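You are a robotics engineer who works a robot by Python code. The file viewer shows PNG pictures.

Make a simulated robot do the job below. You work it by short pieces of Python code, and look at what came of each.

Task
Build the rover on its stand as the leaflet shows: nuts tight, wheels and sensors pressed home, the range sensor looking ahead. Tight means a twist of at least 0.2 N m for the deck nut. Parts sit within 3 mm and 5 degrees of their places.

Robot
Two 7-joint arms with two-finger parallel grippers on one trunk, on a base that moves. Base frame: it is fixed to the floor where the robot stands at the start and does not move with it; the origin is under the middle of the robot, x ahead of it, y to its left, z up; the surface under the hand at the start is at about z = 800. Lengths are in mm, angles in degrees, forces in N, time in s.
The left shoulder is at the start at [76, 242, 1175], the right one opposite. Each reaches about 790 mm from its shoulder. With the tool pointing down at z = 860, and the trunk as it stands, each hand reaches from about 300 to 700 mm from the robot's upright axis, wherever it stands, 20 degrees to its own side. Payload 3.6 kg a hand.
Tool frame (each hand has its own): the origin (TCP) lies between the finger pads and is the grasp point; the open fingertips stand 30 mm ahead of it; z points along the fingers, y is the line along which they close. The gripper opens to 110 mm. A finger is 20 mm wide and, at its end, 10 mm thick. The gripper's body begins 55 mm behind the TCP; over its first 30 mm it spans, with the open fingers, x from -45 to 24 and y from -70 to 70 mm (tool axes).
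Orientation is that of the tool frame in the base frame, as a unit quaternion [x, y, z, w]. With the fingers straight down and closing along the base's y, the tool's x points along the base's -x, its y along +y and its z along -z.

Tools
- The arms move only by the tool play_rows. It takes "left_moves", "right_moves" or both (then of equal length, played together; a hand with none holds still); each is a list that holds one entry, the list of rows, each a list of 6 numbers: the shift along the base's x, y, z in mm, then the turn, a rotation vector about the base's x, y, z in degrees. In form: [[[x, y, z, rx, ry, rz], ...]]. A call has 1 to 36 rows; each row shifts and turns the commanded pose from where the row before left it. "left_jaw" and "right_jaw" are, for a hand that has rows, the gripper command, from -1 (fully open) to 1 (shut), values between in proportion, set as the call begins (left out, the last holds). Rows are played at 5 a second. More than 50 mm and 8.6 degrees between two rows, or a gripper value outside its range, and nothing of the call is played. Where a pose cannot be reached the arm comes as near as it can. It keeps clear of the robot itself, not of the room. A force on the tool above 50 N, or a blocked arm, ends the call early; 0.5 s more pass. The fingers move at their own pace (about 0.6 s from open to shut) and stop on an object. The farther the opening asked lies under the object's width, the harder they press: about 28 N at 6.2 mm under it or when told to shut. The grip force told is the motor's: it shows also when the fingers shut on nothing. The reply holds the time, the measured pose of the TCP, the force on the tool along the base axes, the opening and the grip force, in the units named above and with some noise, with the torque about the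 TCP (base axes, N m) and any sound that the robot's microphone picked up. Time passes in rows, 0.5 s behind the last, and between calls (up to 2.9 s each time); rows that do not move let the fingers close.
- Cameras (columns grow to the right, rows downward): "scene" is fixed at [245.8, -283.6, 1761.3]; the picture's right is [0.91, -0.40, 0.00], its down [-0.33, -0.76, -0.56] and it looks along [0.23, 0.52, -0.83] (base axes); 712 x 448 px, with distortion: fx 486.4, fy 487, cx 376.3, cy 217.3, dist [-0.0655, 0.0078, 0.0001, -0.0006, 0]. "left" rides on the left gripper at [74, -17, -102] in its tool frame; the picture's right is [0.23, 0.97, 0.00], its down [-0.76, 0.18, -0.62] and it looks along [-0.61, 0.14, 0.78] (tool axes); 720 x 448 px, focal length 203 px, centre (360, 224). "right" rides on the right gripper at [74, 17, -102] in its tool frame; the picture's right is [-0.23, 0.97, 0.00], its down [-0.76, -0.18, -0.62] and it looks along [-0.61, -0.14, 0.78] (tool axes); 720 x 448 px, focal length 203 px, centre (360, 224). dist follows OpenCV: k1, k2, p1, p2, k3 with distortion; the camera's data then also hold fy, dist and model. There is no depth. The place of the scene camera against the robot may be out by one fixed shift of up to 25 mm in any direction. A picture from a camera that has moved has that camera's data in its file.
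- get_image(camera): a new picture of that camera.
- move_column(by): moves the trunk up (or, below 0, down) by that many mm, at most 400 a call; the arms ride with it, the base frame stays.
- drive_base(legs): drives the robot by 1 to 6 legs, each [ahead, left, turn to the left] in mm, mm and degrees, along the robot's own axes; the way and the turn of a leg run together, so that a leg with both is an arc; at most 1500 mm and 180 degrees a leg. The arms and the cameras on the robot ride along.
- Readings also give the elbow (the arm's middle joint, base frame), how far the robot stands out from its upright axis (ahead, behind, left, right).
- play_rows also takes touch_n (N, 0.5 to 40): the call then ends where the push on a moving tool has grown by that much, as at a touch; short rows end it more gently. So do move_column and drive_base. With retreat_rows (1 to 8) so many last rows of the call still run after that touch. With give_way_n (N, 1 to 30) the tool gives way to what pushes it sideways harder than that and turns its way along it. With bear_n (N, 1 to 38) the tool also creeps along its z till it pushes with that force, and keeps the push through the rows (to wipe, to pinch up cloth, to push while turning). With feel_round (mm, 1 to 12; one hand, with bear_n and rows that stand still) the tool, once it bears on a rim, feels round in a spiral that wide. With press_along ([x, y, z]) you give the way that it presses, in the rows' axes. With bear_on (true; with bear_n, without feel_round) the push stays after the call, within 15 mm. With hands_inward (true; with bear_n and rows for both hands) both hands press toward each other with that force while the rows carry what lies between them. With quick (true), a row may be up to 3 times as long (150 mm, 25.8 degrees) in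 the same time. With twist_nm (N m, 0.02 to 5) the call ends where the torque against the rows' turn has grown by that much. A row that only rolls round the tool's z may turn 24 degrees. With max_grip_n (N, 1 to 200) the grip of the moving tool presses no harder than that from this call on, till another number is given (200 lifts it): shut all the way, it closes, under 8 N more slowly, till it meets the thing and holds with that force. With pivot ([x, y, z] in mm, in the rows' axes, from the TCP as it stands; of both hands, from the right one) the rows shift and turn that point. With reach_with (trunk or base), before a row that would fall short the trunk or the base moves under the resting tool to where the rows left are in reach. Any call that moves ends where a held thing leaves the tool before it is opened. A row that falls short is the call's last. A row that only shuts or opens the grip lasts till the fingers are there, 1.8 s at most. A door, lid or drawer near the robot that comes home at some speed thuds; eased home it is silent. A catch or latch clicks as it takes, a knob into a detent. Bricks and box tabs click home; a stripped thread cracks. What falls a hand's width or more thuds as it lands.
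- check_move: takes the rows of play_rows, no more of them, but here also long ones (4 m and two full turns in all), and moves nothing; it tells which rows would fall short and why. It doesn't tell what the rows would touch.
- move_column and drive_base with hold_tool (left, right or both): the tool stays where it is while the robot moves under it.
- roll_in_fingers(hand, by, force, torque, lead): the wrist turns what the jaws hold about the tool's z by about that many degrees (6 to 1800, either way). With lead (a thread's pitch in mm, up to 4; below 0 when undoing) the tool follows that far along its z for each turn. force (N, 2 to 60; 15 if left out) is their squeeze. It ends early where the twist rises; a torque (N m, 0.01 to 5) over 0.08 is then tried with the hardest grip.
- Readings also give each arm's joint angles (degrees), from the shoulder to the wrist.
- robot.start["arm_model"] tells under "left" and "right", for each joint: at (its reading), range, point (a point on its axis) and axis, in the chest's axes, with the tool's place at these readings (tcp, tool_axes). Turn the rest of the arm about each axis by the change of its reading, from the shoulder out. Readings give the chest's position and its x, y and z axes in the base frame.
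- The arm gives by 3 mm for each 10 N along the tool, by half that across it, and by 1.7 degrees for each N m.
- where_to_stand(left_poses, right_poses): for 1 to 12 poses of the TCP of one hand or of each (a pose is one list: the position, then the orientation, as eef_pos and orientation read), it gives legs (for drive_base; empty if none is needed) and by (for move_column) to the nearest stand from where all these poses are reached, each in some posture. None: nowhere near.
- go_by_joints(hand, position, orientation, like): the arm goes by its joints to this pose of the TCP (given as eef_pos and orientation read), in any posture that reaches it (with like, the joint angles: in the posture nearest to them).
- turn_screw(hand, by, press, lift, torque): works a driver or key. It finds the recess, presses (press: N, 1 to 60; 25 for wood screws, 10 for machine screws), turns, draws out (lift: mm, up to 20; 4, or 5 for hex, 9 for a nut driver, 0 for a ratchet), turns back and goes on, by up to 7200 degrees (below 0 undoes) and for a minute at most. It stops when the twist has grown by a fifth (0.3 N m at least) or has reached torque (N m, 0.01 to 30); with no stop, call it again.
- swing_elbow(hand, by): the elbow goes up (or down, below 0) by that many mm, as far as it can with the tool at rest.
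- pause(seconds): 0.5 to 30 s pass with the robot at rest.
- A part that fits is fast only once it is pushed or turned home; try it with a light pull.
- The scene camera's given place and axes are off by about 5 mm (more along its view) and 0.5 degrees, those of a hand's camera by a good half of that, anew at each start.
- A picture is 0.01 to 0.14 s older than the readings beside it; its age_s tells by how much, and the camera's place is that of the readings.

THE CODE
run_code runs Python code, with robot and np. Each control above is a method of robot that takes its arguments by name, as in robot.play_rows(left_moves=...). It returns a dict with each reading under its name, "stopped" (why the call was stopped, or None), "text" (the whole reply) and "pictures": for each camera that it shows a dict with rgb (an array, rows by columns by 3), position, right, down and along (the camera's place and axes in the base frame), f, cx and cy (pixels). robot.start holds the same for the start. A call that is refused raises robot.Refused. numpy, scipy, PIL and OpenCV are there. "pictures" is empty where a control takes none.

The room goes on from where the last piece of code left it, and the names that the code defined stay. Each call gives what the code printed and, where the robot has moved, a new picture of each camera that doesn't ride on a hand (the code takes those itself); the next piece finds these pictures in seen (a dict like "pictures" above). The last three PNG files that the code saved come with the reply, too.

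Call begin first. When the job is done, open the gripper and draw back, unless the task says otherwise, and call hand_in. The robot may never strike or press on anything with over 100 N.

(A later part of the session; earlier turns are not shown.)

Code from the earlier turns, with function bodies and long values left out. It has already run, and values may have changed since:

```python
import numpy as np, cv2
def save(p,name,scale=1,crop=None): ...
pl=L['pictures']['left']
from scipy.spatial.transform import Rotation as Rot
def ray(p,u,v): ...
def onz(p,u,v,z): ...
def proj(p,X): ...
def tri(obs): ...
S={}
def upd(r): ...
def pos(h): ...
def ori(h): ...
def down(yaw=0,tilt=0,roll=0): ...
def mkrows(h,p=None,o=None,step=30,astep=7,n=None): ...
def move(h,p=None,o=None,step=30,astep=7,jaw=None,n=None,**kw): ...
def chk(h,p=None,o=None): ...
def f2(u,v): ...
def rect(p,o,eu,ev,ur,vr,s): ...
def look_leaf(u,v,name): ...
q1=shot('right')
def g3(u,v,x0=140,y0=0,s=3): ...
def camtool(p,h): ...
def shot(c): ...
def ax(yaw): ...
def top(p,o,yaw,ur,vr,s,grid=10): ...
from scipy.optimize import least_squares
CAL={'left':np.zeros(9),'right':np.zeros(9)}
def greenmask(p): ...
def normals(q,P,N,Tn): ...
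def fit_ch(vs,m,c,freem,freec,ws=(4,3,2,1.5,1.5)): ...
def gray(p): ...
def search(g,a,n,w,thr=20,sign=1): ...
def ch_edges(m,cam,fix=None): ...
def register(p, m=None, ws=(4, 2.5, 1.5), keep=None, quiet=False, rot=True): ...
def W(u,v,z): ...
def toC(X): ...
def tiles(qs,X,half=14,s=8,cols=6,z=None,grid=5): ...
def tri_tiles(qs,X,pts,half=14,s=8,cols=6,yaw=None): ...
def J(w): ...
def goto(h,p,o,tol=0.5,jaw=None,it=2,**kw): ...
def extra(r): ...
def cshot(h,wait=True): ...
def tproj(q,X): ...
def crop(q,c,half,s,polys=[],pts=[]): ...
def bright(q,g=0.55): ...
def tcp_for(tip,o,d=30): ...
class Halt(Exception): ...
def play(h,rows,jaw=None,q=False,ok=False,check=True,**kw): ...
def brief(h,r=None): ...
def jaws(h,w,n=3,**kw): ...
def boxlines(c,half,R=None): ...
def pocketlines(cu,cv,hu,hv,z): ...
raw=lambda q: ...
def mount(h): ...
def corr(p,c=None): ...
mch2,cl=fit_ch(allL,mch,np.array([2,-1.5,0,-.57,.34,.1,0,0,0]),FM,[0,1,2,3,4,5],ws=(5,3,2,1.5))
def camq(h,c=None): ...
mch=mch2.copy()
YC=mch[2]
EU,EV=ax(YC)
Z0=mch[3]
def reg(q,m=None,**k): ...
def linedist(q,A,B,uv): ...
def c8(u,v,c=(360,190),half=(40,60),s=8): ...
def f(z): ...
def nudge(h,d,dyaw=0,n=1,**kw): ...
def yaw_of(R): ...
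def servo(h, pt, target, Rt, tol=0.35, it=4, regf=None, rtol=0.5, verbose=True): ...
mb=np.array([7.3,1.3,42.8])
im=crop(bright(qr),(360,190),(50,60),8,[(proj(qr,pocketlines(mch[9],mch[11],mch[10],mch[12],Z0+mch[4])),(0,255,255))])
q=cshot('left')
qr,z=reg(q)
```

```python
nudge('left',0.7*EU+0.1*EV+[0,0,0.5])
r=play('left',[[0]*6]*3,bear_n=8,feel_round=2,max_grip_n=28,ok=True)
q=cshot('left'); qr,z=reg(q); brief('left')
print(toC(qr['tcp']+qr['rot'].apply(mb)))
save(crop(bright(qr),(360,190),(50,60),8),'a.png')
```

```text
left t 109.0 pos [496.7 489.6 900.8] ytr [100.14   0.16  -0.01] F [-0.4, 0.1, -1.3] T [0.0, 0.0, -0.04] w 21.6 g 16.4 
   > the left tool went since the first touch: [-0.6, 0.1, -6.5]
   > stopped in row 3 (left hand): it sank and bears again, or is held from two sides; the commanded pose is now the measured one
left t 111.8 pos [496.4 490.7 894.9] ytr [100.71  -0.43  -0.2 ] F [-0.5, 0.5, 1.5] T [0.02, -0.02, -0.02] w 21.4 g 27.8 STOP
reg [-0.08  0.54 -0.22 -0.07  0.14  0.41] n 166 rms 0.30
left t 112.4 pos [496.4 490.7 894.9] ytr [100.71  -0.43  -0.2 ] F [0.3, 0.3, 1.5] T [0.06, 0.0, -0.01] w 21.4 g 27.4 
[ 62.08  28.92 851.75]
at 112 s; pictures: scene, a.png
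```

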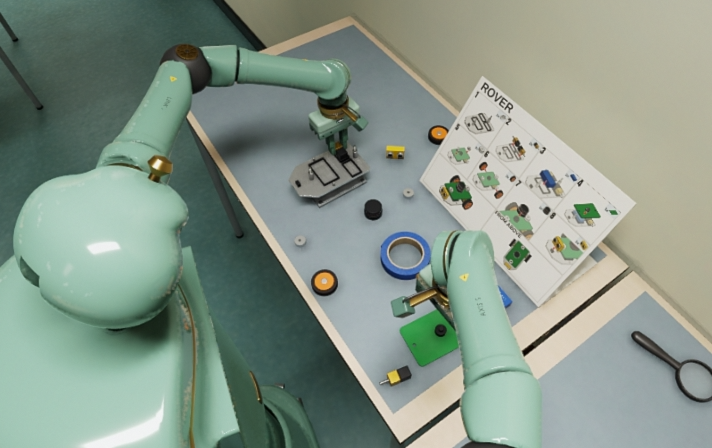

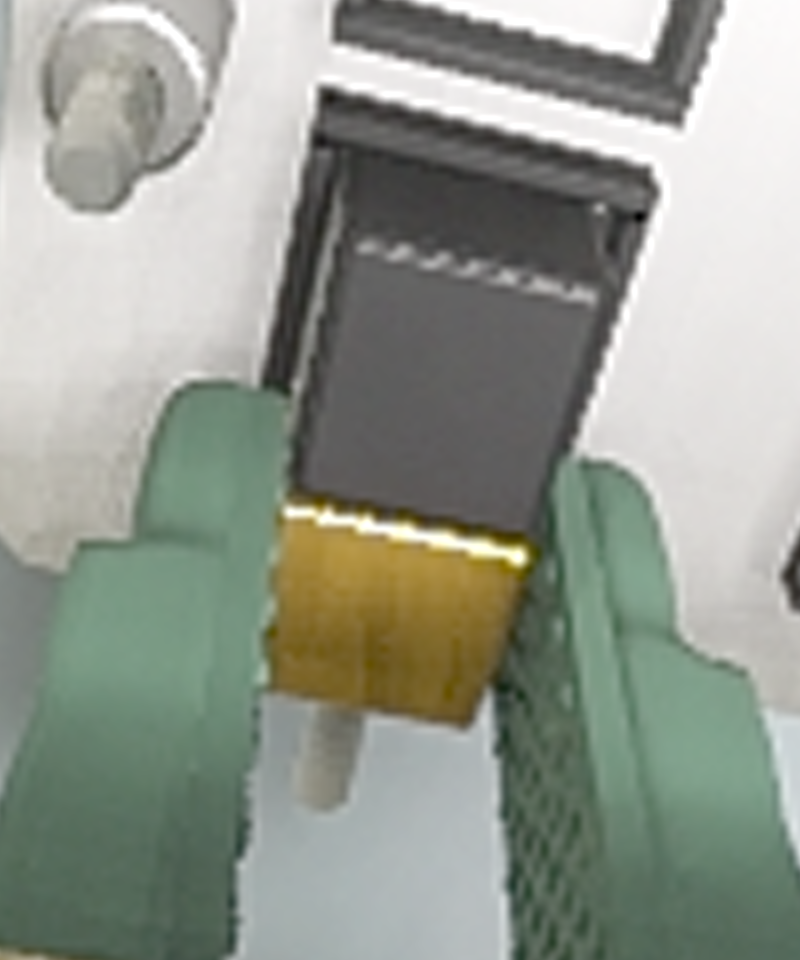

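```python
jaws('left',34)
move('left',pos('left')+[0,0,55],step=12)
cl=cl+np.array([0,-0.9,-1.8,0,0,0,0,0,0]); CAL['left']=cl; mch[3]+=1.8; Z0=mch[3]
move('left',W(70,10,965),down(YC),jaw=-1)
q=cshot('left'); qr,z=reg(q)
save(top(qr,W(0,0,Z0+22),YC,(-90,110),(-80,80),6),'a.png')
print(robot.where_to_stand(right_poses=[[*W(62,-34,895),*down(YC+90).as_quat()],[*W(28,0,920),*down(YC).as_quat()],[385,-70,840,*down(11).as_quat()],[665,25,840,*down(101).as_quat()],[510,-10,835,*down(11).as_quat()]])['text'])
```

```text
left t 113.3 pos [496.9 489.7 893.1] ytr [100.71  -0.43  -0.2 ] F [0.0, 0.6, 0.1] T [0.0, -0.03, -0.02] w 34.4 g 0.0 
left t 114.7 pos [495.5 490.7 949.6] ytr [100.71  -0.43  -0.2 ] F [0.1, -0.6, -0.4] T [-0.01, -0.02, -0.02] w 34.4 g 0.0 
left t 117.8 pos [508.5 466.2 964.7] ytr [10.44 -0.13 -0.22] F [0.4, -0.8, -0.3] T [0.01, 0.0, -0.01] w 109.9 g 0.0 
reg [-0.94  1.77 -0.37  0.01  0.01  0.39] n 179 rms 0.23
legs: [[150.0, 300.0, 0.0]]
by: 0.0
at 118 s; pictures: scene, a.png
```

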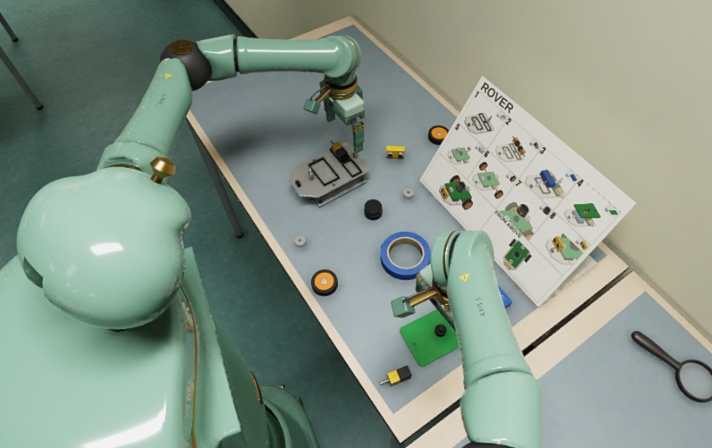

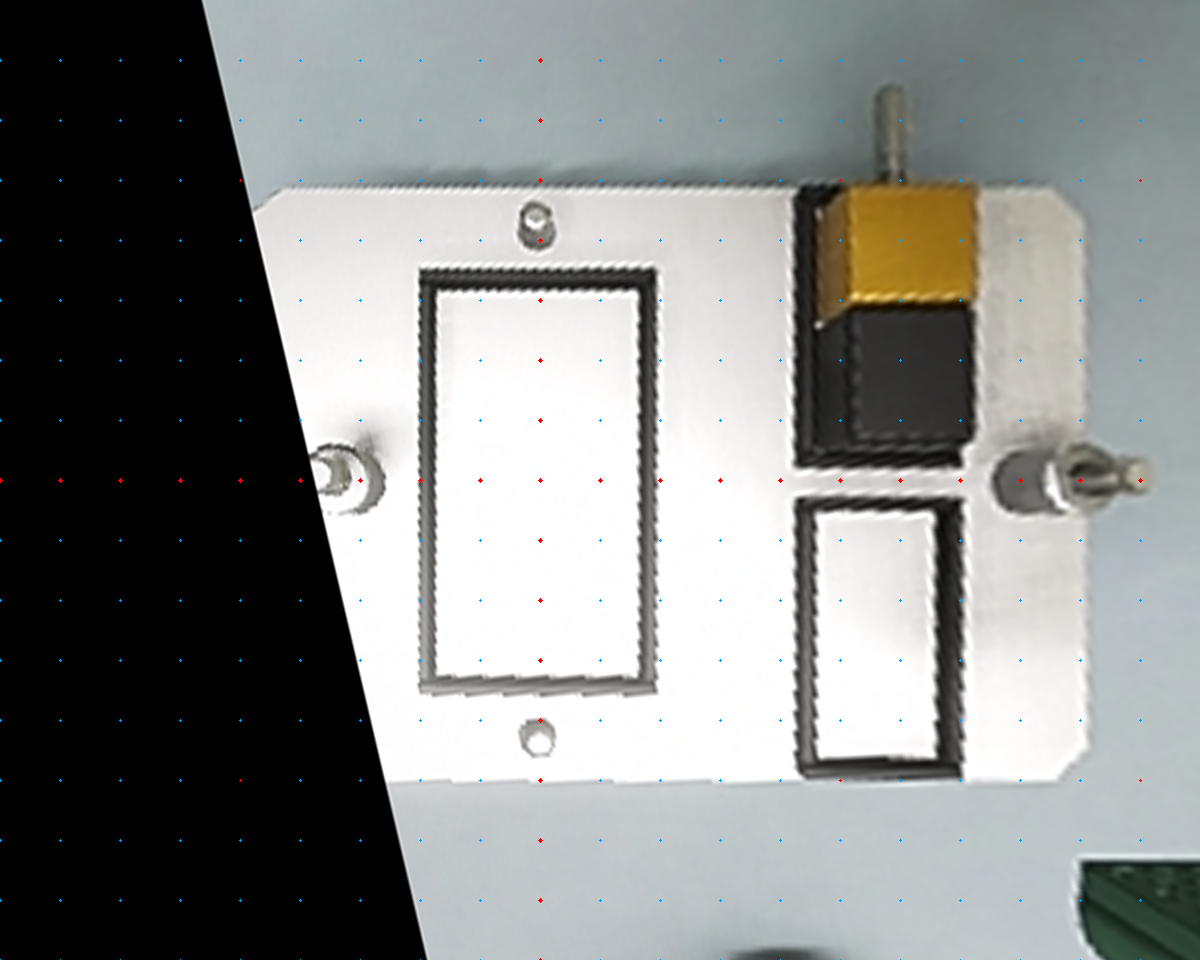

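```python
A=onz(pl,30/2,97/2,799);B=onz(pl,1435/2,169/2,799); print('edge',A,B,np.degrees(np.arctan2(A[0]-B[0],B[1]-A[1])))
move('left',[400,420,1050],down(-30))
move('left',[330,440,1020],down(-110,-10))
q=cshot('left'); save(q,'a.png',2)
print(S['stands out'],S['left_joint angles'])
```

```text
edge [ 358.24 -167.95  799.  ] [151.05 914.93 799.  ] 10.831618980418494
left t 119.9 pos [ 400.3  420.1 1049.9] ytr [-30.27   0.46   0.48] F [-0.2, -0.6, 0.6] T [-0.04, 0.03, -0.01] w 109.9 g 0.1 
left t 122.9 pos [ 329.2  441.2 1018.8] ytr [-109.74  -10.33   -0.31] F [0.2, 0.5, 0.3] T [-0.01, 0.0, -0.02] w 109.9 g 0.0 
[541.0, 271.0, 621.0, 378.0] [109.9, 96.2, -93.1, 132.4, 127.8, -124.0, -31.3]
at 123 s; pictures: scene, a.png
```

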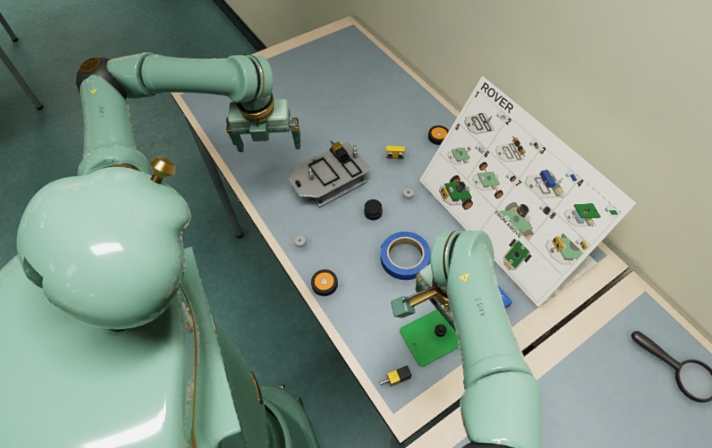

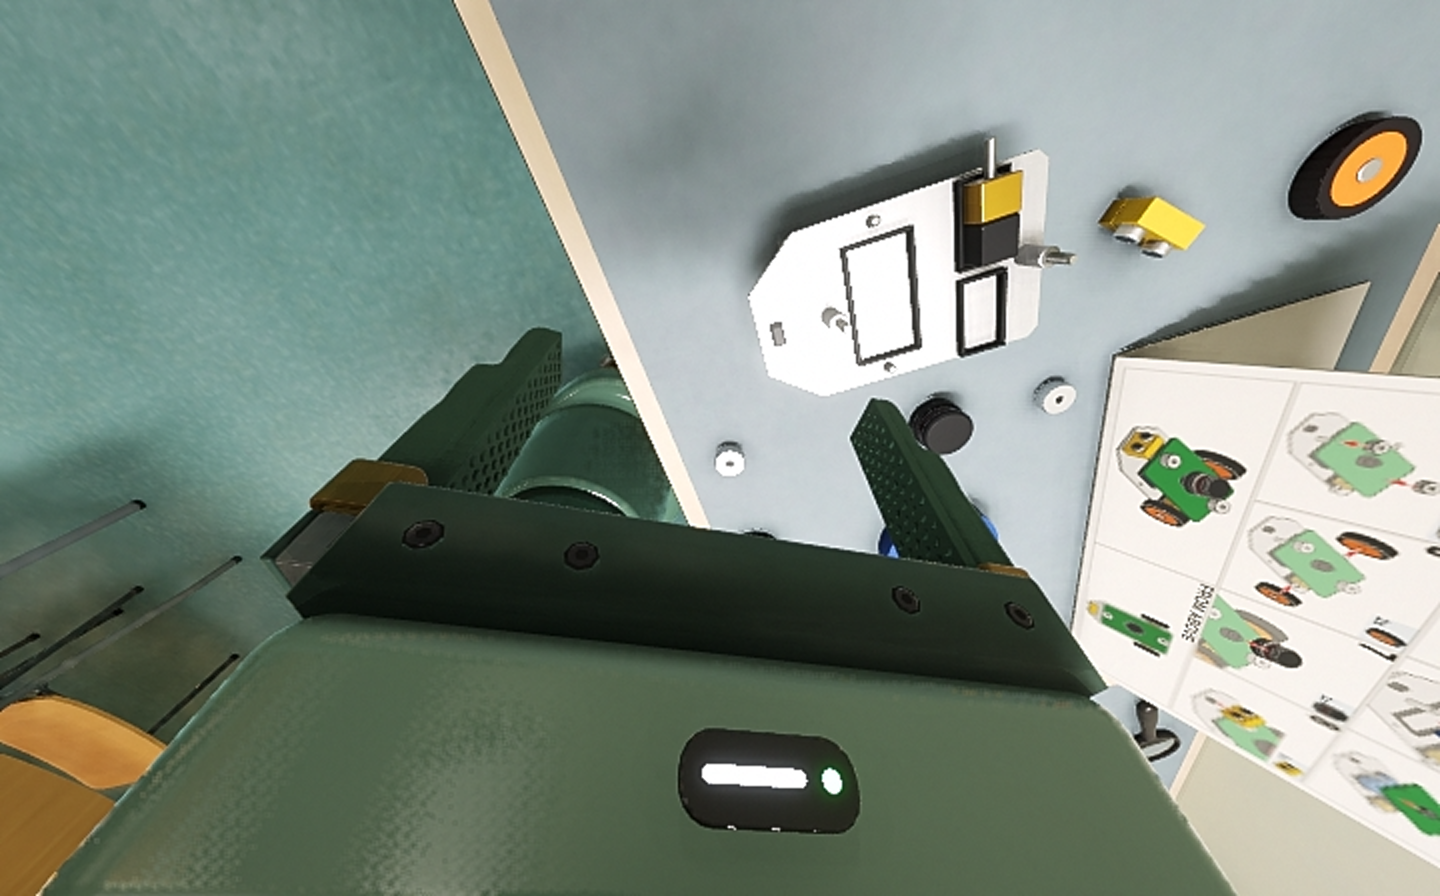

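```python
try:
    move('left',[300,400,1000],down(-110,45))
except Halt as e: print(e)
q=cshot('left'); save(q['rgb'][::-1,::-1].copy(),'a.png',2); qt=q
print(S['stands out'],S['left_joint angles'])
```

```text
left hand would fall short: row 8 (row 8: joint 5 at its end (1 is at the shoulder); short by 3.0 mm and 4.0 degrees; another posture of the arm reaches the last pose; with reach_with the robot looks for a place from which the rows are in reach)
[541.0, 271.0, 621.0, 378.0] [109.9, 96.2, -93.1, 132.4, 127.8, -124.0, -31.3]
at 124 s; pictures: scene, a.png
```

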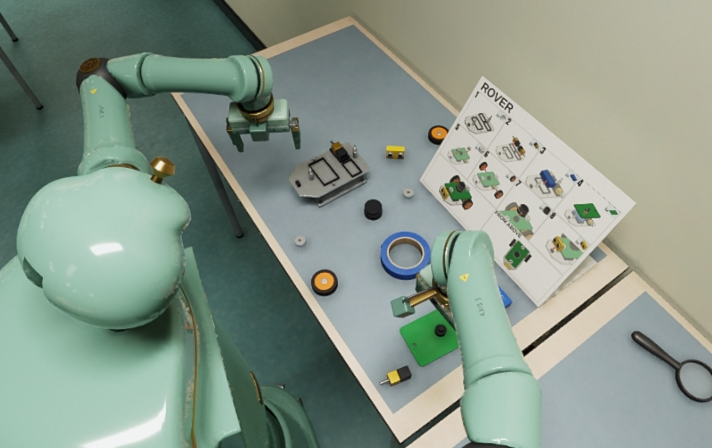

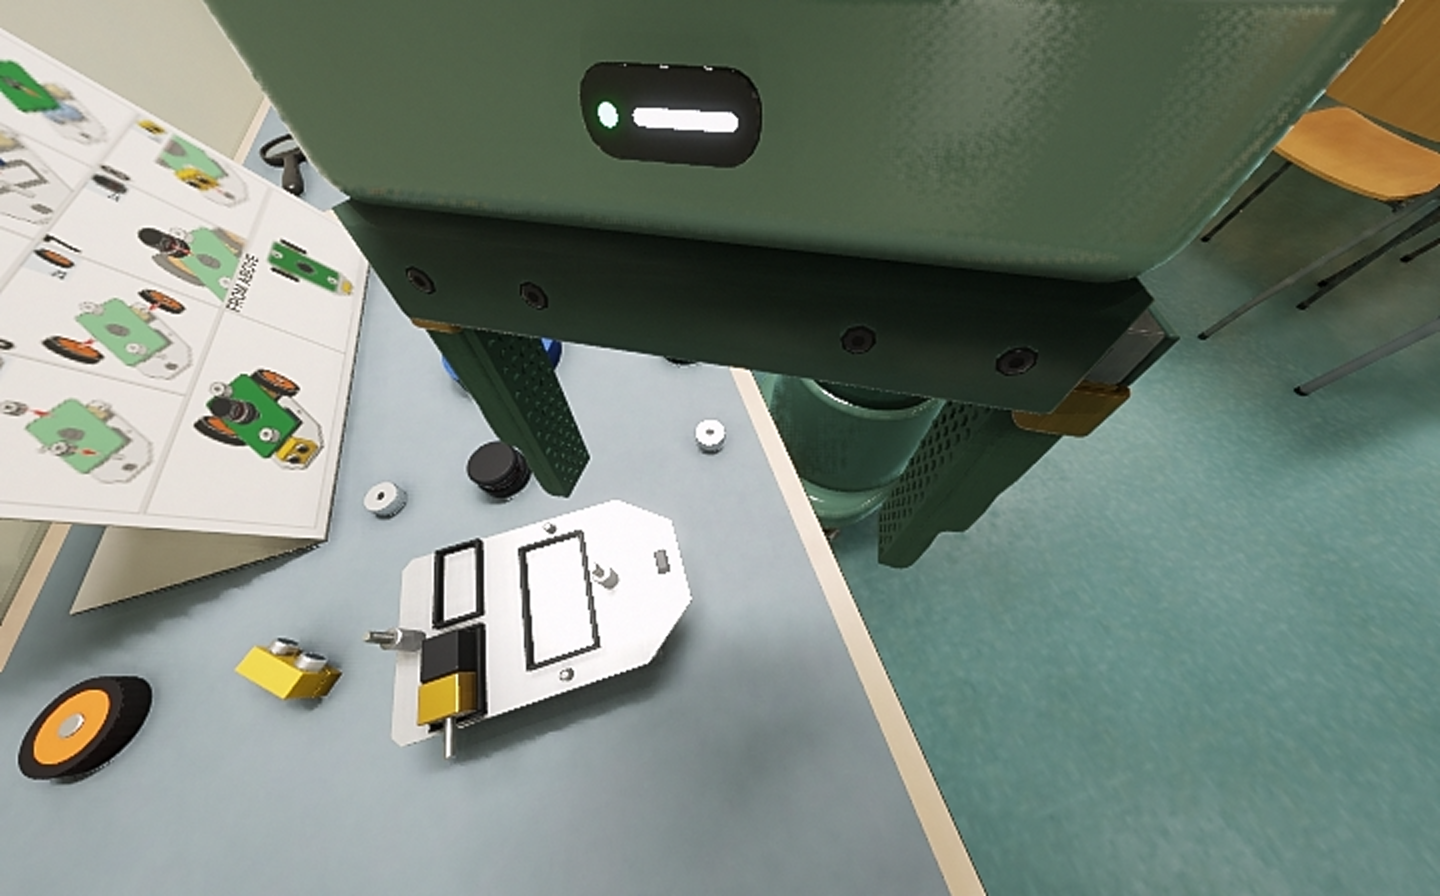

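```python
def tryposes(h,cands):
    for p,o in cands:
        try:
            move(h,p,o); return True
        except Halt as e: print('no:',str(e)[:160])
    return False
tryposes('left',[([330,440,1020],down(-105,36)),([360,440,1020],down(-100,36)),([330,440,1020],down(-110,30))])
q=cshot('left'); save(q['rgb'][::-1,::-1].copy(),'a.png',2); qt=q
```

```text
left t 125.6 pos [ 329.9  439.3 1020.9] ytr [-105.24   36.34    0.56] F [-0.3, 0.5, -0.3] T [0.03, -0.02, -0.01] w 109.9 g 0.0
at 126 s; pictures: scene, a.png
```

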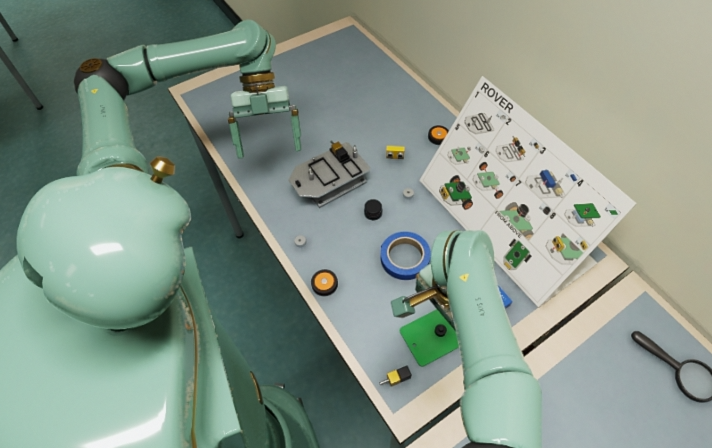

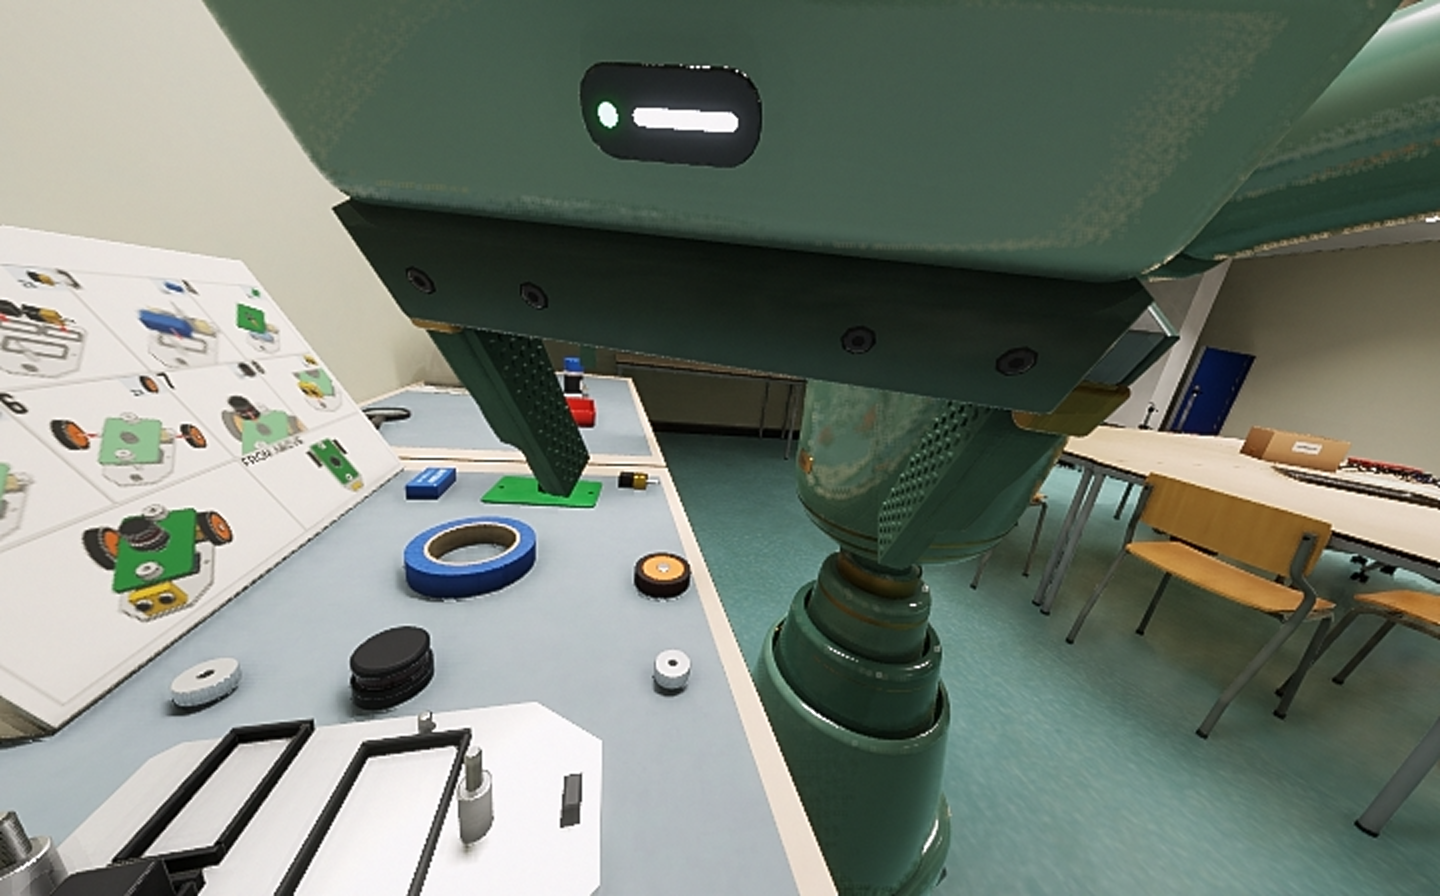

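```python
for uv in [(797,470),(805,390),(815,520),(838,555),(818,575),(790,600),(765,650)]:
    o,d=ray(qt,*f2(*uv)); print(uv,o+d*(0-o[1])/d[1])
# arm model
AM=robot.start['arm_model']
def chest():
    return np.array(S['chest position']),np.array(S['chest axes']).T
def fk(h,qd):
    m=AM[h]; Rr=np.eye(3); t=np.zeros(3); pts=[]
    for i in range(7):
        a=np.array(m['axis'][i]); p=np.array(m['point'][i]); pts.append(Rr@p+t)
        Ri=cv2.Rodrigues(a/np.linalg.norm(a)*np.radians(qd[i]-m['at'][i]))[0]
        t=Rr@(p-Ri@p)+t; Rr=Rr@Ri
    return Rr@np.array(m['tcp'])+t,Rr@np.array(m['tool_axes']).T,np.array(pts)
for h in('left','right'):
    c,Rc=chest(); p,Rt,pts=fk(h,S[h+'_joint angles']); print(c+Rc@p,pos(h),c+Rc@pts[3],S[h+'_elbow'])
def ik(h,p,o,ch=None,seeds=12,q0=None,rs=0):
    c,Rc=ch or chest(); pc_=Rc.T@(np.array(p)-c); Rw=Rc.T@o.as_matrix(); rg=np.array(AM[h]['range']); rng=np.random.default_rng(rs); out=[]
    mid=rg.mean(1); hw=(rg[:,1]-rg[:,0])/2
    def f(q):
        t,Rt,_=fk(h,q); return np.r_[t-pc_,cv2.Rodrigues(Rt@Rw.T)[0].ravel()*200,0.3*((q-mid)/hw)**3]
    for i in range(seeds):
        s0=np.clip(q0,rg[:,0]+.1,rg[:,1]-.1) if (q0 is not None and i==0) else mid+hw*rng.uniform(-.8,.8,7)
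        s=least_squares(f,s0,bounds=(rg[:,0],rg[:,1]),max_nfev=60)
        if np.linalg.norm(s.fun[:6])<1.5 and not any(np.abs(s.x-x[1]).max()<15 for x in out):
            out.append((min((s.x-rg[:,0]).min(),(rg[:,1]-s.x).min()),s.x,c+Rc@fk(h,s.x)[2][3]))
    return sorted(out,key=lambda x:-x[0])
def chest_at(x,y,hd,dz=0):
    Rz=Rot.from_euler('z',hd,degrees=True).as_matrix(); return np.array([x,y,0])+Rz@np.array([60,-2.7,1178.3+dz]),Rz@np.array(robot.start['chest axes']).T
ch=chest_at(10,290,11)
for n,p,o in [('pocket',W(62,-34,895),down(YC+90)),('pocket',W(62,-34,895),down(YC-90)),('motorB',[385,-70,840],down(11)),('motorB',[385,-70,840],down(191)),('batt',[665,25,840],down(101)),('batt',[665,25,840],down(-79)),('deck',[510,-10,835],down(11)),('deckp',W(28,0,915),down(11))]:
    print(n,[(round(a),b.round()) for a,b,e in ik('right',p,o,ch)][:3])
```

```text
(797, 470) [157.56   0.   878.15]
(805, 390) [168.46   0.   996.66]
(815, 520) [113.84   0.   800.18]
(838, 555) [ 63.8    0.   742.91]
(818, 575) [ 89.21   0.   704.09]
(790, 600) [126.84   0.   653.95]
(765, 650) [152.06   0.   552.4 ]
[ 329.23  438.99 1020.32] [ 329.6  438.  1020.4] [  66.93  554.73 1170.49] [66.0, 553.8, 1170.8]
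[ 482.76  -59.99 1019.93] [ 483.1  -59.4 1019.5] [ 358.76 -309.09 1290.69] [356.7, -306.5, 1291.5]
pocket [(24, array([  87.,    1.,  -89.,   70., -134.,  104.,  127.])), (22, array([  74.,   -1.,  -70.,   70.,  102., -123.,   17.])), (9, array([ 56., -14., -37.,  70., 135., 153.,  70.]))]
pocket [(23, array([  84.,    1.,  -85.,   70., -141.,  109.,  -56.])), (20, array([ 104.,   -3., -117.,   70.,  -97.,   79.,  -44.])), (12, array([  59.,  -11.,  -44.,   70.,  148.,  148., -100.]))]
motorB [(17, array([ 19.,  96., -46., 127.,  90., -68.,  59.])), (17, array([ -11.,   38.,   22.,  127.,  105., -146.,   67.])), (17, array([ -13.,  105.,  -20.,  127., -122.,   56., -151.]))]
motorB [(17, array([ -19.,   54.,   18.,  127.,   98., -121., -118.])), (17, array([  12.,   97.,  -39.,  127., -127.,   67.,   22.])), (17, array([ -10.,  103.,  -22.,  127., -123.,   58.,   27.]))]
batt [(57, array([ 76.,  42., -74.,  59., 105., -97., -45.])), (40, array([  56.,   27.,  -21.,   59.,   78., -124.,  -44.])), (31, array([ 55.,   8.,  15.,  59., 125., 133.,  23.]))]
batt [(47, array([  85.,   43.,  -94.,   59., -117.,   87.,  -99.])), (29, array([  96.,   40., -118.,   59.,  126.,  -75.,  126.])), (20, array([  70.,   41.,  -63.,   59., -144.,  103., -108.]))]
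deck [(39, array([  31.,   59.,  -30.,  105.,   99., -114.,   66.])), (17, array([  21.,   37.,   -3.,  105.,   99., -147.,   72.])), (6, array([  84.,   70., -100.,  105., -125.,   81., -166.]))]
deckp [(21, array([  90.,   -2.,  -91.,   74.,  115., -105.,  110.])), (21, array([  92.,   -2.,  -94.,   74., -128.,  102., -135.])), (20, array([  78.,   -3.,  -75.,   74.,  108., -123.,  115.]))]
at 126 s; pictures: none, as the robot has not moved
```

```python
move('left',[380,380,1030],down(-10))
r=upd(robot.drive_base(legs=[[0,170,0],[0,165,0],[0,0,11]])); print(r['text'])
```

```text
left t 129.8 pos [ 381.4  381.  1031.3] ytr [-9.76  0.13 -0.22] F [-0.9, 0.0, 0.1] T [0.01, -0.01, -0.01] w 109.9 g 0.1 
t: 133.5
left_eef_pos: [297.0, 784.3, 1030.4]
left_orientation: [-0.012, 1.0, -0.002, 0.001]
left_contact_force: [0.3, 0.4, -0.7]
left_wrist_torque: [-0.01, -0.01, 0.02]
left_grip_width: 109.9
left_grasp_force: 0.0
left_joint angles: [99.5, 82.4, -81.3, 123.0, 136.5, -120.5, 72.2]
left_elbow: [35.2, 898.7, 1180.8]
right_eef_pos: [485.5, 372.4, 1019.3]
right_orientation: [-0.2, 0.98, -0.002, 0.003]
right_contact_force: [0.0, -0.5, 0.0]
right_wrist_torque: [0.0, 0.03, 0.01]
right_grip_width: 109.8
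right_grasp_force: 0.1
right_joint angles: [123.7, 17.1, -115.5, 95.7, -92.0, 84.8, -146.8]
right_elbow: [412.1, 106.4, 1291.0]
trunk travel left (down, up): [-291.0, 472.0]
robot x, y, heading: [-1.6, 338.1, 11.4]
stands out: [542.0, 289.0, 614.0, 377.0]
chest position: [55.1, 347.5, 1176.0]
chest axes: [[0.9682, 0.1953, -0.1567], [-0.1977, 0.9803, -0.0001], [0.1535, 0.0311, 0.9877]]
at 133 s; pictures: scene
```

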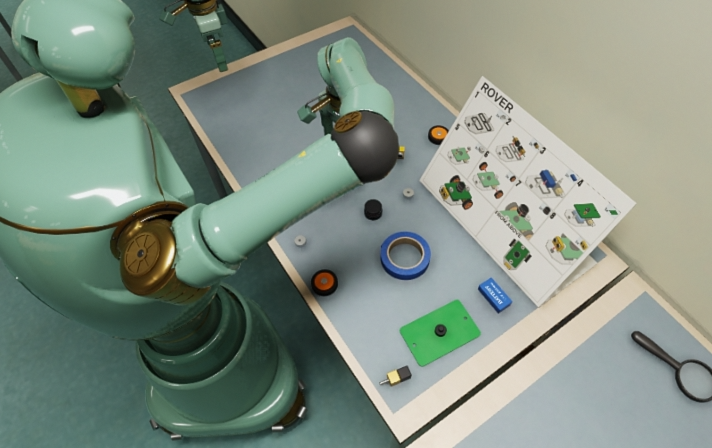

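```python
rviews=[]
for yaw,tilt,roll,fw,z in [(11,0,0,10,960),(11,22,0,25,950),(-34,0,0,15,960),(-79,0,0,20,950),(-79,0,20,20,970),(-79,-18,0,0,960),(-124,0,0,20,965),(-169,0,0,30,955)]:
    d=ax(yaw)[0]; t=W(15,0,z)+fw*d
    try: move('right',t,down(yaw,tilt,roll),astep=8)
    except Halt as e: print('no',str(e)[:150]); continue
    upd(robot.pause(seconds=0.5)); rviews.append(shot('right'))
ims=[v['rgb'][:280,120:600] for v in rviews]
while len(ims)%3: ims.append(ims[0]*0)
save(np.vstack([np.hstack(ims[i:i+3]) for i in range(0,len(ims),3)]),'a.png')
print(S['right_joint angles'])
```

```text
right t 134.7 pos [463.  450.3 961.2] ytr [11.14 -0.46  0.04] F [-0.7, -0.3, 0.0] T [0.0, -0.01, -0.01] w 109.8 g 0.1 
right t 136.2 pos [482.5 451.  950.1] ytr [10.62 22.36  0.12] F [-1.0, 0.3, -0.2] T [0.0, -0.01, 0.01] w 109.8 g 0.0 
right t 138.6 pos [466.7 439.8 959.1] ytr [-33.97   0.15   0.29] F [0.0, 0.2, 0.0] T [-0.02, -0.02, 0.01] w 109.8 g 0.1 
right t 140.7 pos [457.9 423.6 949.6] ytr [-79.13  -0.09  -0.07] F [0.9, 0.1, -0.5] T [-0.01, 0.05, -0.04] w 109.8 g 0.1 
right t 142.2 pos [459.3 428.9 970. ] ytr [-78.94  -0.1   20.06] F [0.1, 0.8, 0.1] T [-0.01, 0.02, -0.01] w 109.8 g 0.1 
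right t 144.0 pos [455.4 445.9 959.3] ytr [-78.96 -17.89   0.18] F [0.0, 0.5, 0.0] T [-0.02, 0.01, 0.01] w 109.8 g 0.1 
right t 146.3 pos [444.5 431.1 965.8] ytr [-123.95   -0.05   -0.1 ] F [-0.2, -1.7, -0.8] T [-0.01, -0.01, 0.0] w 109.8 g 0.1 
right t 148.3 pos [426.7 441.  955. ] ytr [-169.09   -0.22    0.14] F [0.2, 0.6, 0.2] T [0.03, 0.01, -0.04] w 109.8 g 0.1 
[108.4, 7.7, -106.1, 95.1, -108.1, 89.1, 59.0]
at 149 s; pictures: scene, a.png
```

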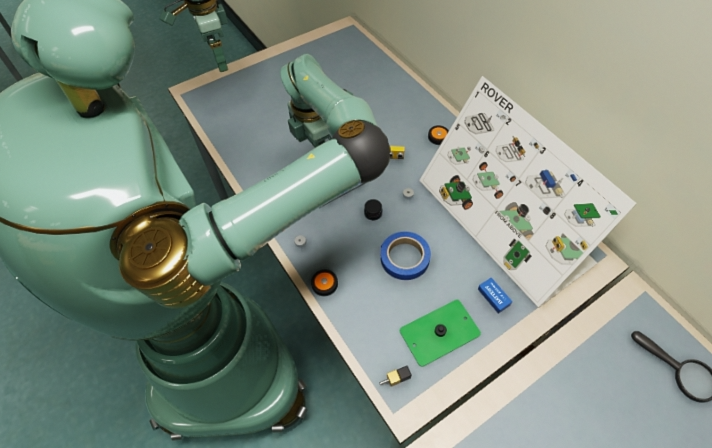

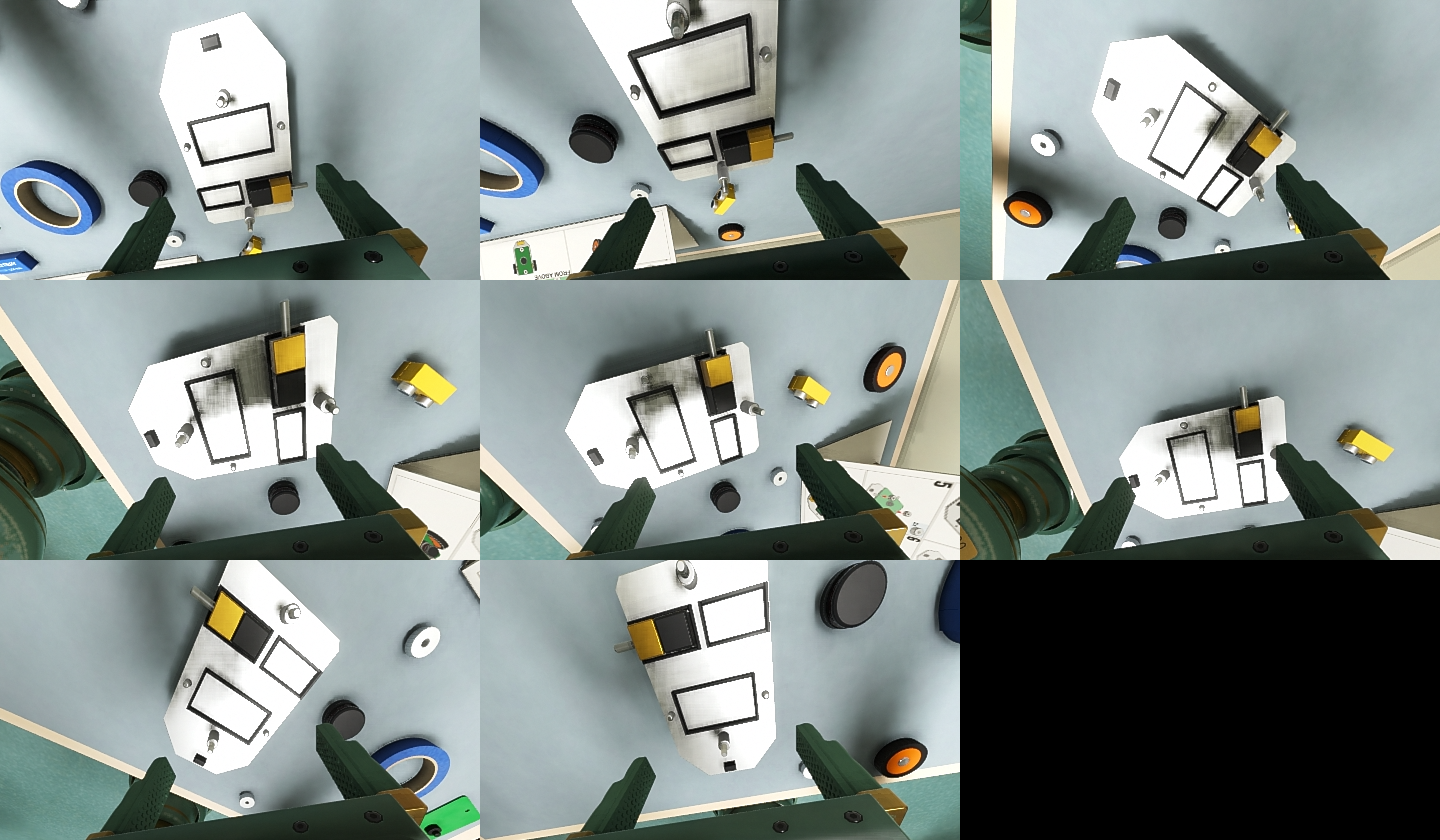

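```python
_ch_edges=ch_edges
USE={'b':True,'L':False,'R':True}
def ch_edges(m,cam):
    P,N,T=_ch_edges(m,cam); k=np.repeat([USE['b'],USE['L'],USE['R']],72); return P[k],N[k],T[k]
mchR,cr=fit_ch(rviews,mch,np.zeros(9),[0,1,2],[0,1,2,3,4,5],ws=(7,5,3,2,1.5))
CAL['right']=cr
rrv=[reg(corr(p),mchR)[0] for p in rviews]
cq=camq('right'); ims=[]
for s in(-1,1):
    w=109.8; l=proj(cq,[[10,s*w/2,0],[10,s*w/2,30],[-10,s*w/2,30],[-10,s*w/2,0]])
    ims.append(crop(bright(rviews[2]),proj(cq,[0,s*w/2,25])[0],(22,25),8,[(l,(255,0,0))]))
save(np.hstack(ims),'a.png')
print(cq['position'],camq('left')['position'])
```

```text
rms [0.3, 0.22, 1.22, 0.35, 0.61, 0.64, 0.41, 0.37] [143, 141, 99, 144, 141, 144, 143, 144]
{'x': 441.26, 'y': 443.58, 'yaw': 10.43, 'z0': 855.44, 'h': 6.62, 't': 2.85, 'bu': 0.0, 'bhu': 18.88, 'bhv': 35.71, 'mu': 62.29, 'mhu': 11.77, 'mv': 28.02, 'mhv': 22.63, 'bias': -0.13}
cal [ 2.74  0.81 -3.09 -0.17  0.09 -0.52  0.    0.    0.  ]
reg [ 0.39 -0.07 -0.04  0.01  0.   -0.06] n 144 rms 0.19
reg [-0.15  0.04  0.12  0.01  0.01  0.09] n 141 rms 0.19
reg [-0.24 -2.15 -0.35  0.03  0.01  0.06] n 144 rms 0.26
reg [-0.03  0.03 -0.58  0.05  0.01 -0.03] n 144 rms 0.35
reg [ 0.64 -0.05  0.38  0.03  0.    0.07] n 140 rms 0.25
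reg [-0.11  0.67  0.39  0.01  0.01  0.1 ] n 144 rms 0.25
reg [-0.02 -0.55 -0.22  0.02  0.   -0.04] n 144 rms 0.25
reg [ 0.05  0.13  0.76 -0.   -0.02  0.02] n 144 rms 0.26
[  76.74   17.81 -105.09] [  75.76  -15.79 -100.95]
at 149 s; pictures: a.png
```

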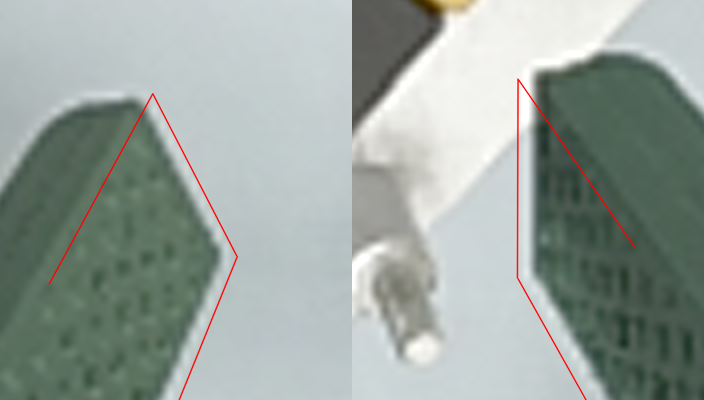

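```python
print(onz(q1,655/2,143/2,822))
move('right',[440,200,980],down(-169),step=40)
move('right',[395,-62,960],down(-169),step=40,jaw=J(50))
move('right',[380,-64,900],down(-169))
m1=cshot('right'); save(top(m1,[400,-60,822],11,(-60,60),(-40,40),9),'a.png'); print(S['right_joint angles'])
```

```text
[406.43 -60.19 822.  ]
right t 150.8 pos [439.5 199.8 980.2] ytr [-168.86    0.09   -0.24] F [-0.8, -0.4, 0.4] T [-0.02, 0.01, 0.01] w 109.8 g 0.1 
right t 152.7 pos [396.5 -63.  959.2] ytr [-168.86   -0.13   -0.1 ] F [-0.5, 0.6, 0.3] T [0.0, 0.01, -0.02] w 50.3 g 0.0 
right t 153.8 pos [377.5 -63.5 901. ] ytr [-168.98   -0.      0.  ] F [0.2, -0.1, 0.9] T [0.02, -0.03, 0.0] w 50.3 g 0.0 
[118.0, 107.2, -121.9, 126.8, -133.1, 98.9, -8.0]
at 154 s; pictures: scene, a.png
```

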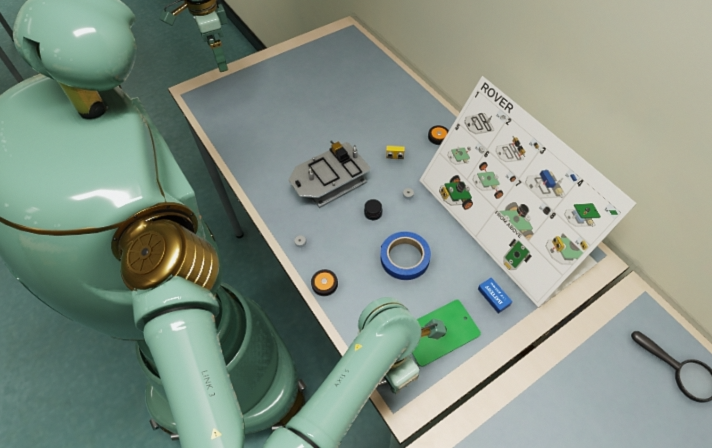

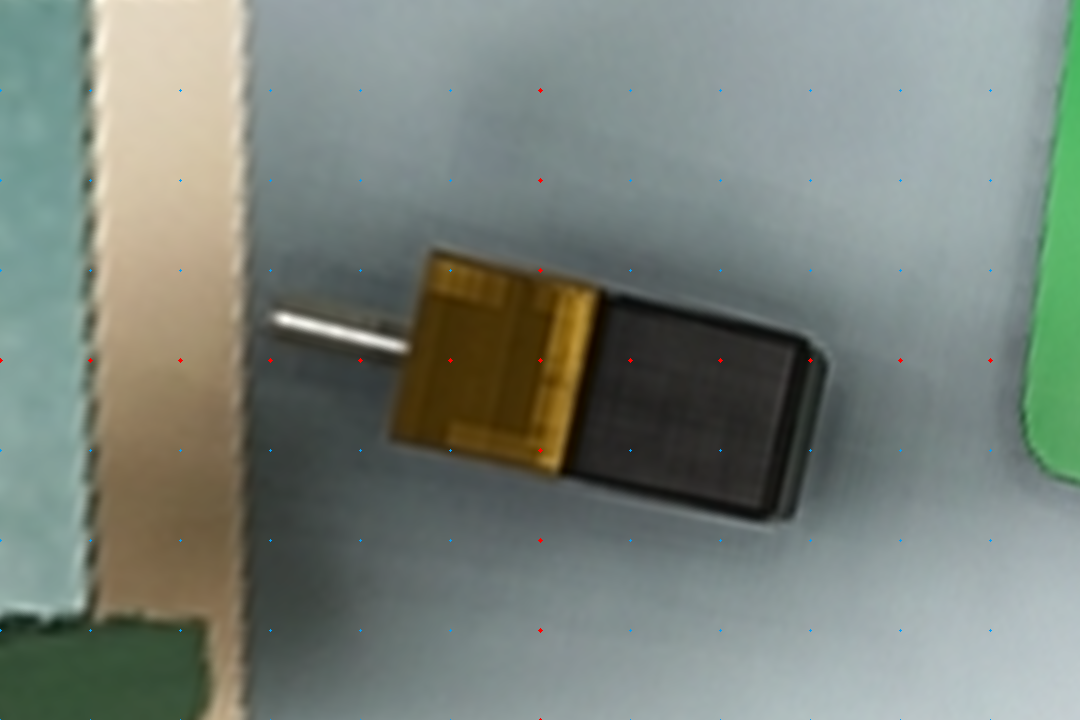

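```python
def px2w(o,yaw,ur,vr,s,px,py):
    eu,ev=ax(yaw); return np.array(o,float)+(ur[0]+px/s)*eu+(vr[1]-py/s)*ev
goto('right',[401.3,-61.5,865],down(177.8),jaw=J(44))
m2=cshot('right'); save(top(m2,[407.3,-61.7,822],-2.2,(-60,60),(-40,40),8),'a.png')
```

```text
right t 156.2 pos [400.8 -62.  866. ] ytr [177.82  -0.     0.11] F [0.1, 0.5, 0.5] T [-0.03, 0.0, 0.02] w 43.9 g 0.1
at 157 s; pictures: scene, a.png
```

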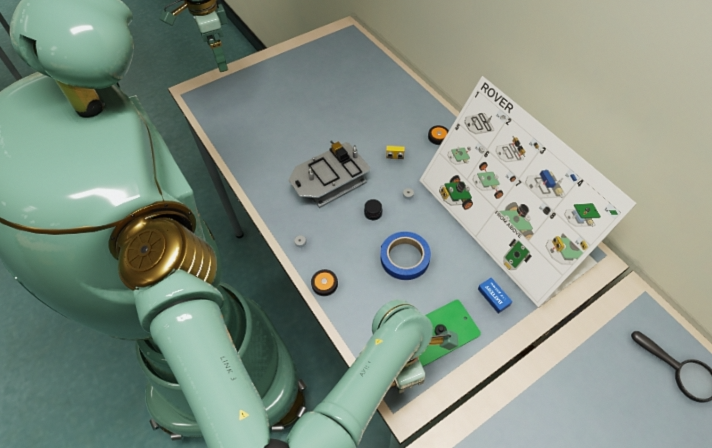

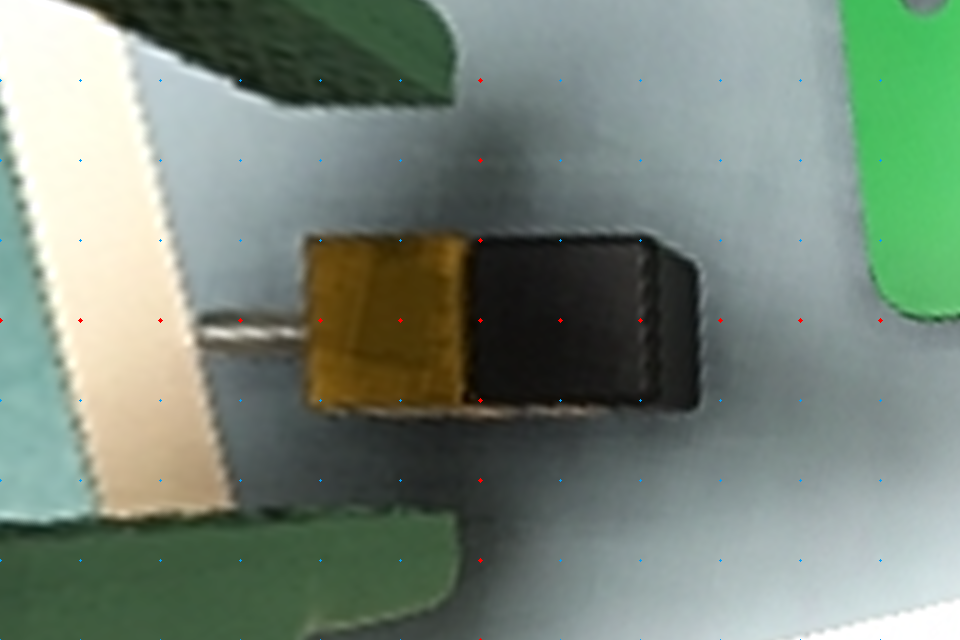

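```python
move('right',[401.3,-61.5,840.5],down(177.8),step=5,touch_n=4)
jaws('right',0,max_grip_n=28)
gB=cshot('right'); brief('right')
move('right',pos('right')+[0,0,115],step=20)
move('right',[440,200,960],down(-130),step=35)
move('right',W(mch[9],-mch[11]-6,950),down(YC-90),step=35)
move('right',W(mch[9],-mch[11]-6,915),down(YC-90),step=12)
h2=cshot('right'); mch=mchR.copy(); YC=mch[2]; EU,EV=ax(YC); OC=np.array([mch[0],mch[1],0])
mc=np.array([6,0,28.6])
ims=[crop(bright(q),(360,190),(40,60),8,[(tproj(q,l),(255,0,0)) for l in boxlines(mc,[22,11,10.8])]) for q in (gB,h2)]
save(np.hstack(ims),'a.png')
```

```text
right t 158.4 pos [402.4 -61.5 841.9] ytr [177.82  -0.11  -0.23] F [-0.1, 0.5, -0.8] T [0.03, 0.03, -0.04] w 43.9 g 0.0 
right t 159.8 pos [402.6 -61.5 841.4] ytr [177.82  -0.11  -0.23] F [-0.2, 0.4, 0.2] T [0.01, 0.04, -0.01] w 21.5 g 27.6 
right t 160.3 pos [402.6 -61.5 841.4] ytr [177.82  -0.11  -0.23] F [-0.4, 0.3, 1.0] T [0.01, 0.02, 0.0] w 21.5 g 28.0 
right t 162.0 pos [402.2 -60.3 955.5] ytr [177.82  -0.11  -0.23] F [0.1, 0.4, -0.8] T [0.0, 0.04, 0.01] w 21.5 g 27.7 
right t 164.0 pos [437.4 199.9 961.8] ytr [-129.69   -0.1     0.05] F [0.2, 0.5, -0.9] T [0.02, 0.02, 0.02] w 21.5 g 27.6 
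right t 166.1 pos [509.8 421.4 950.8] ytr [-79.45  -0.22   0.26] F [-0.2, -0.3, -1.0] T [0.0, -0.04, 0.03] w 21.5 g 28.1 
right t 167.2 pos [510.1 423.8 913.8] ytr [-79.45   0.07  -0.09] F [-0.1, -0.1, -1.2] T [-0.05, -0.01, -0.02] w 21.5 g 28.0
at 168 s; pictures: scene, a.png
```

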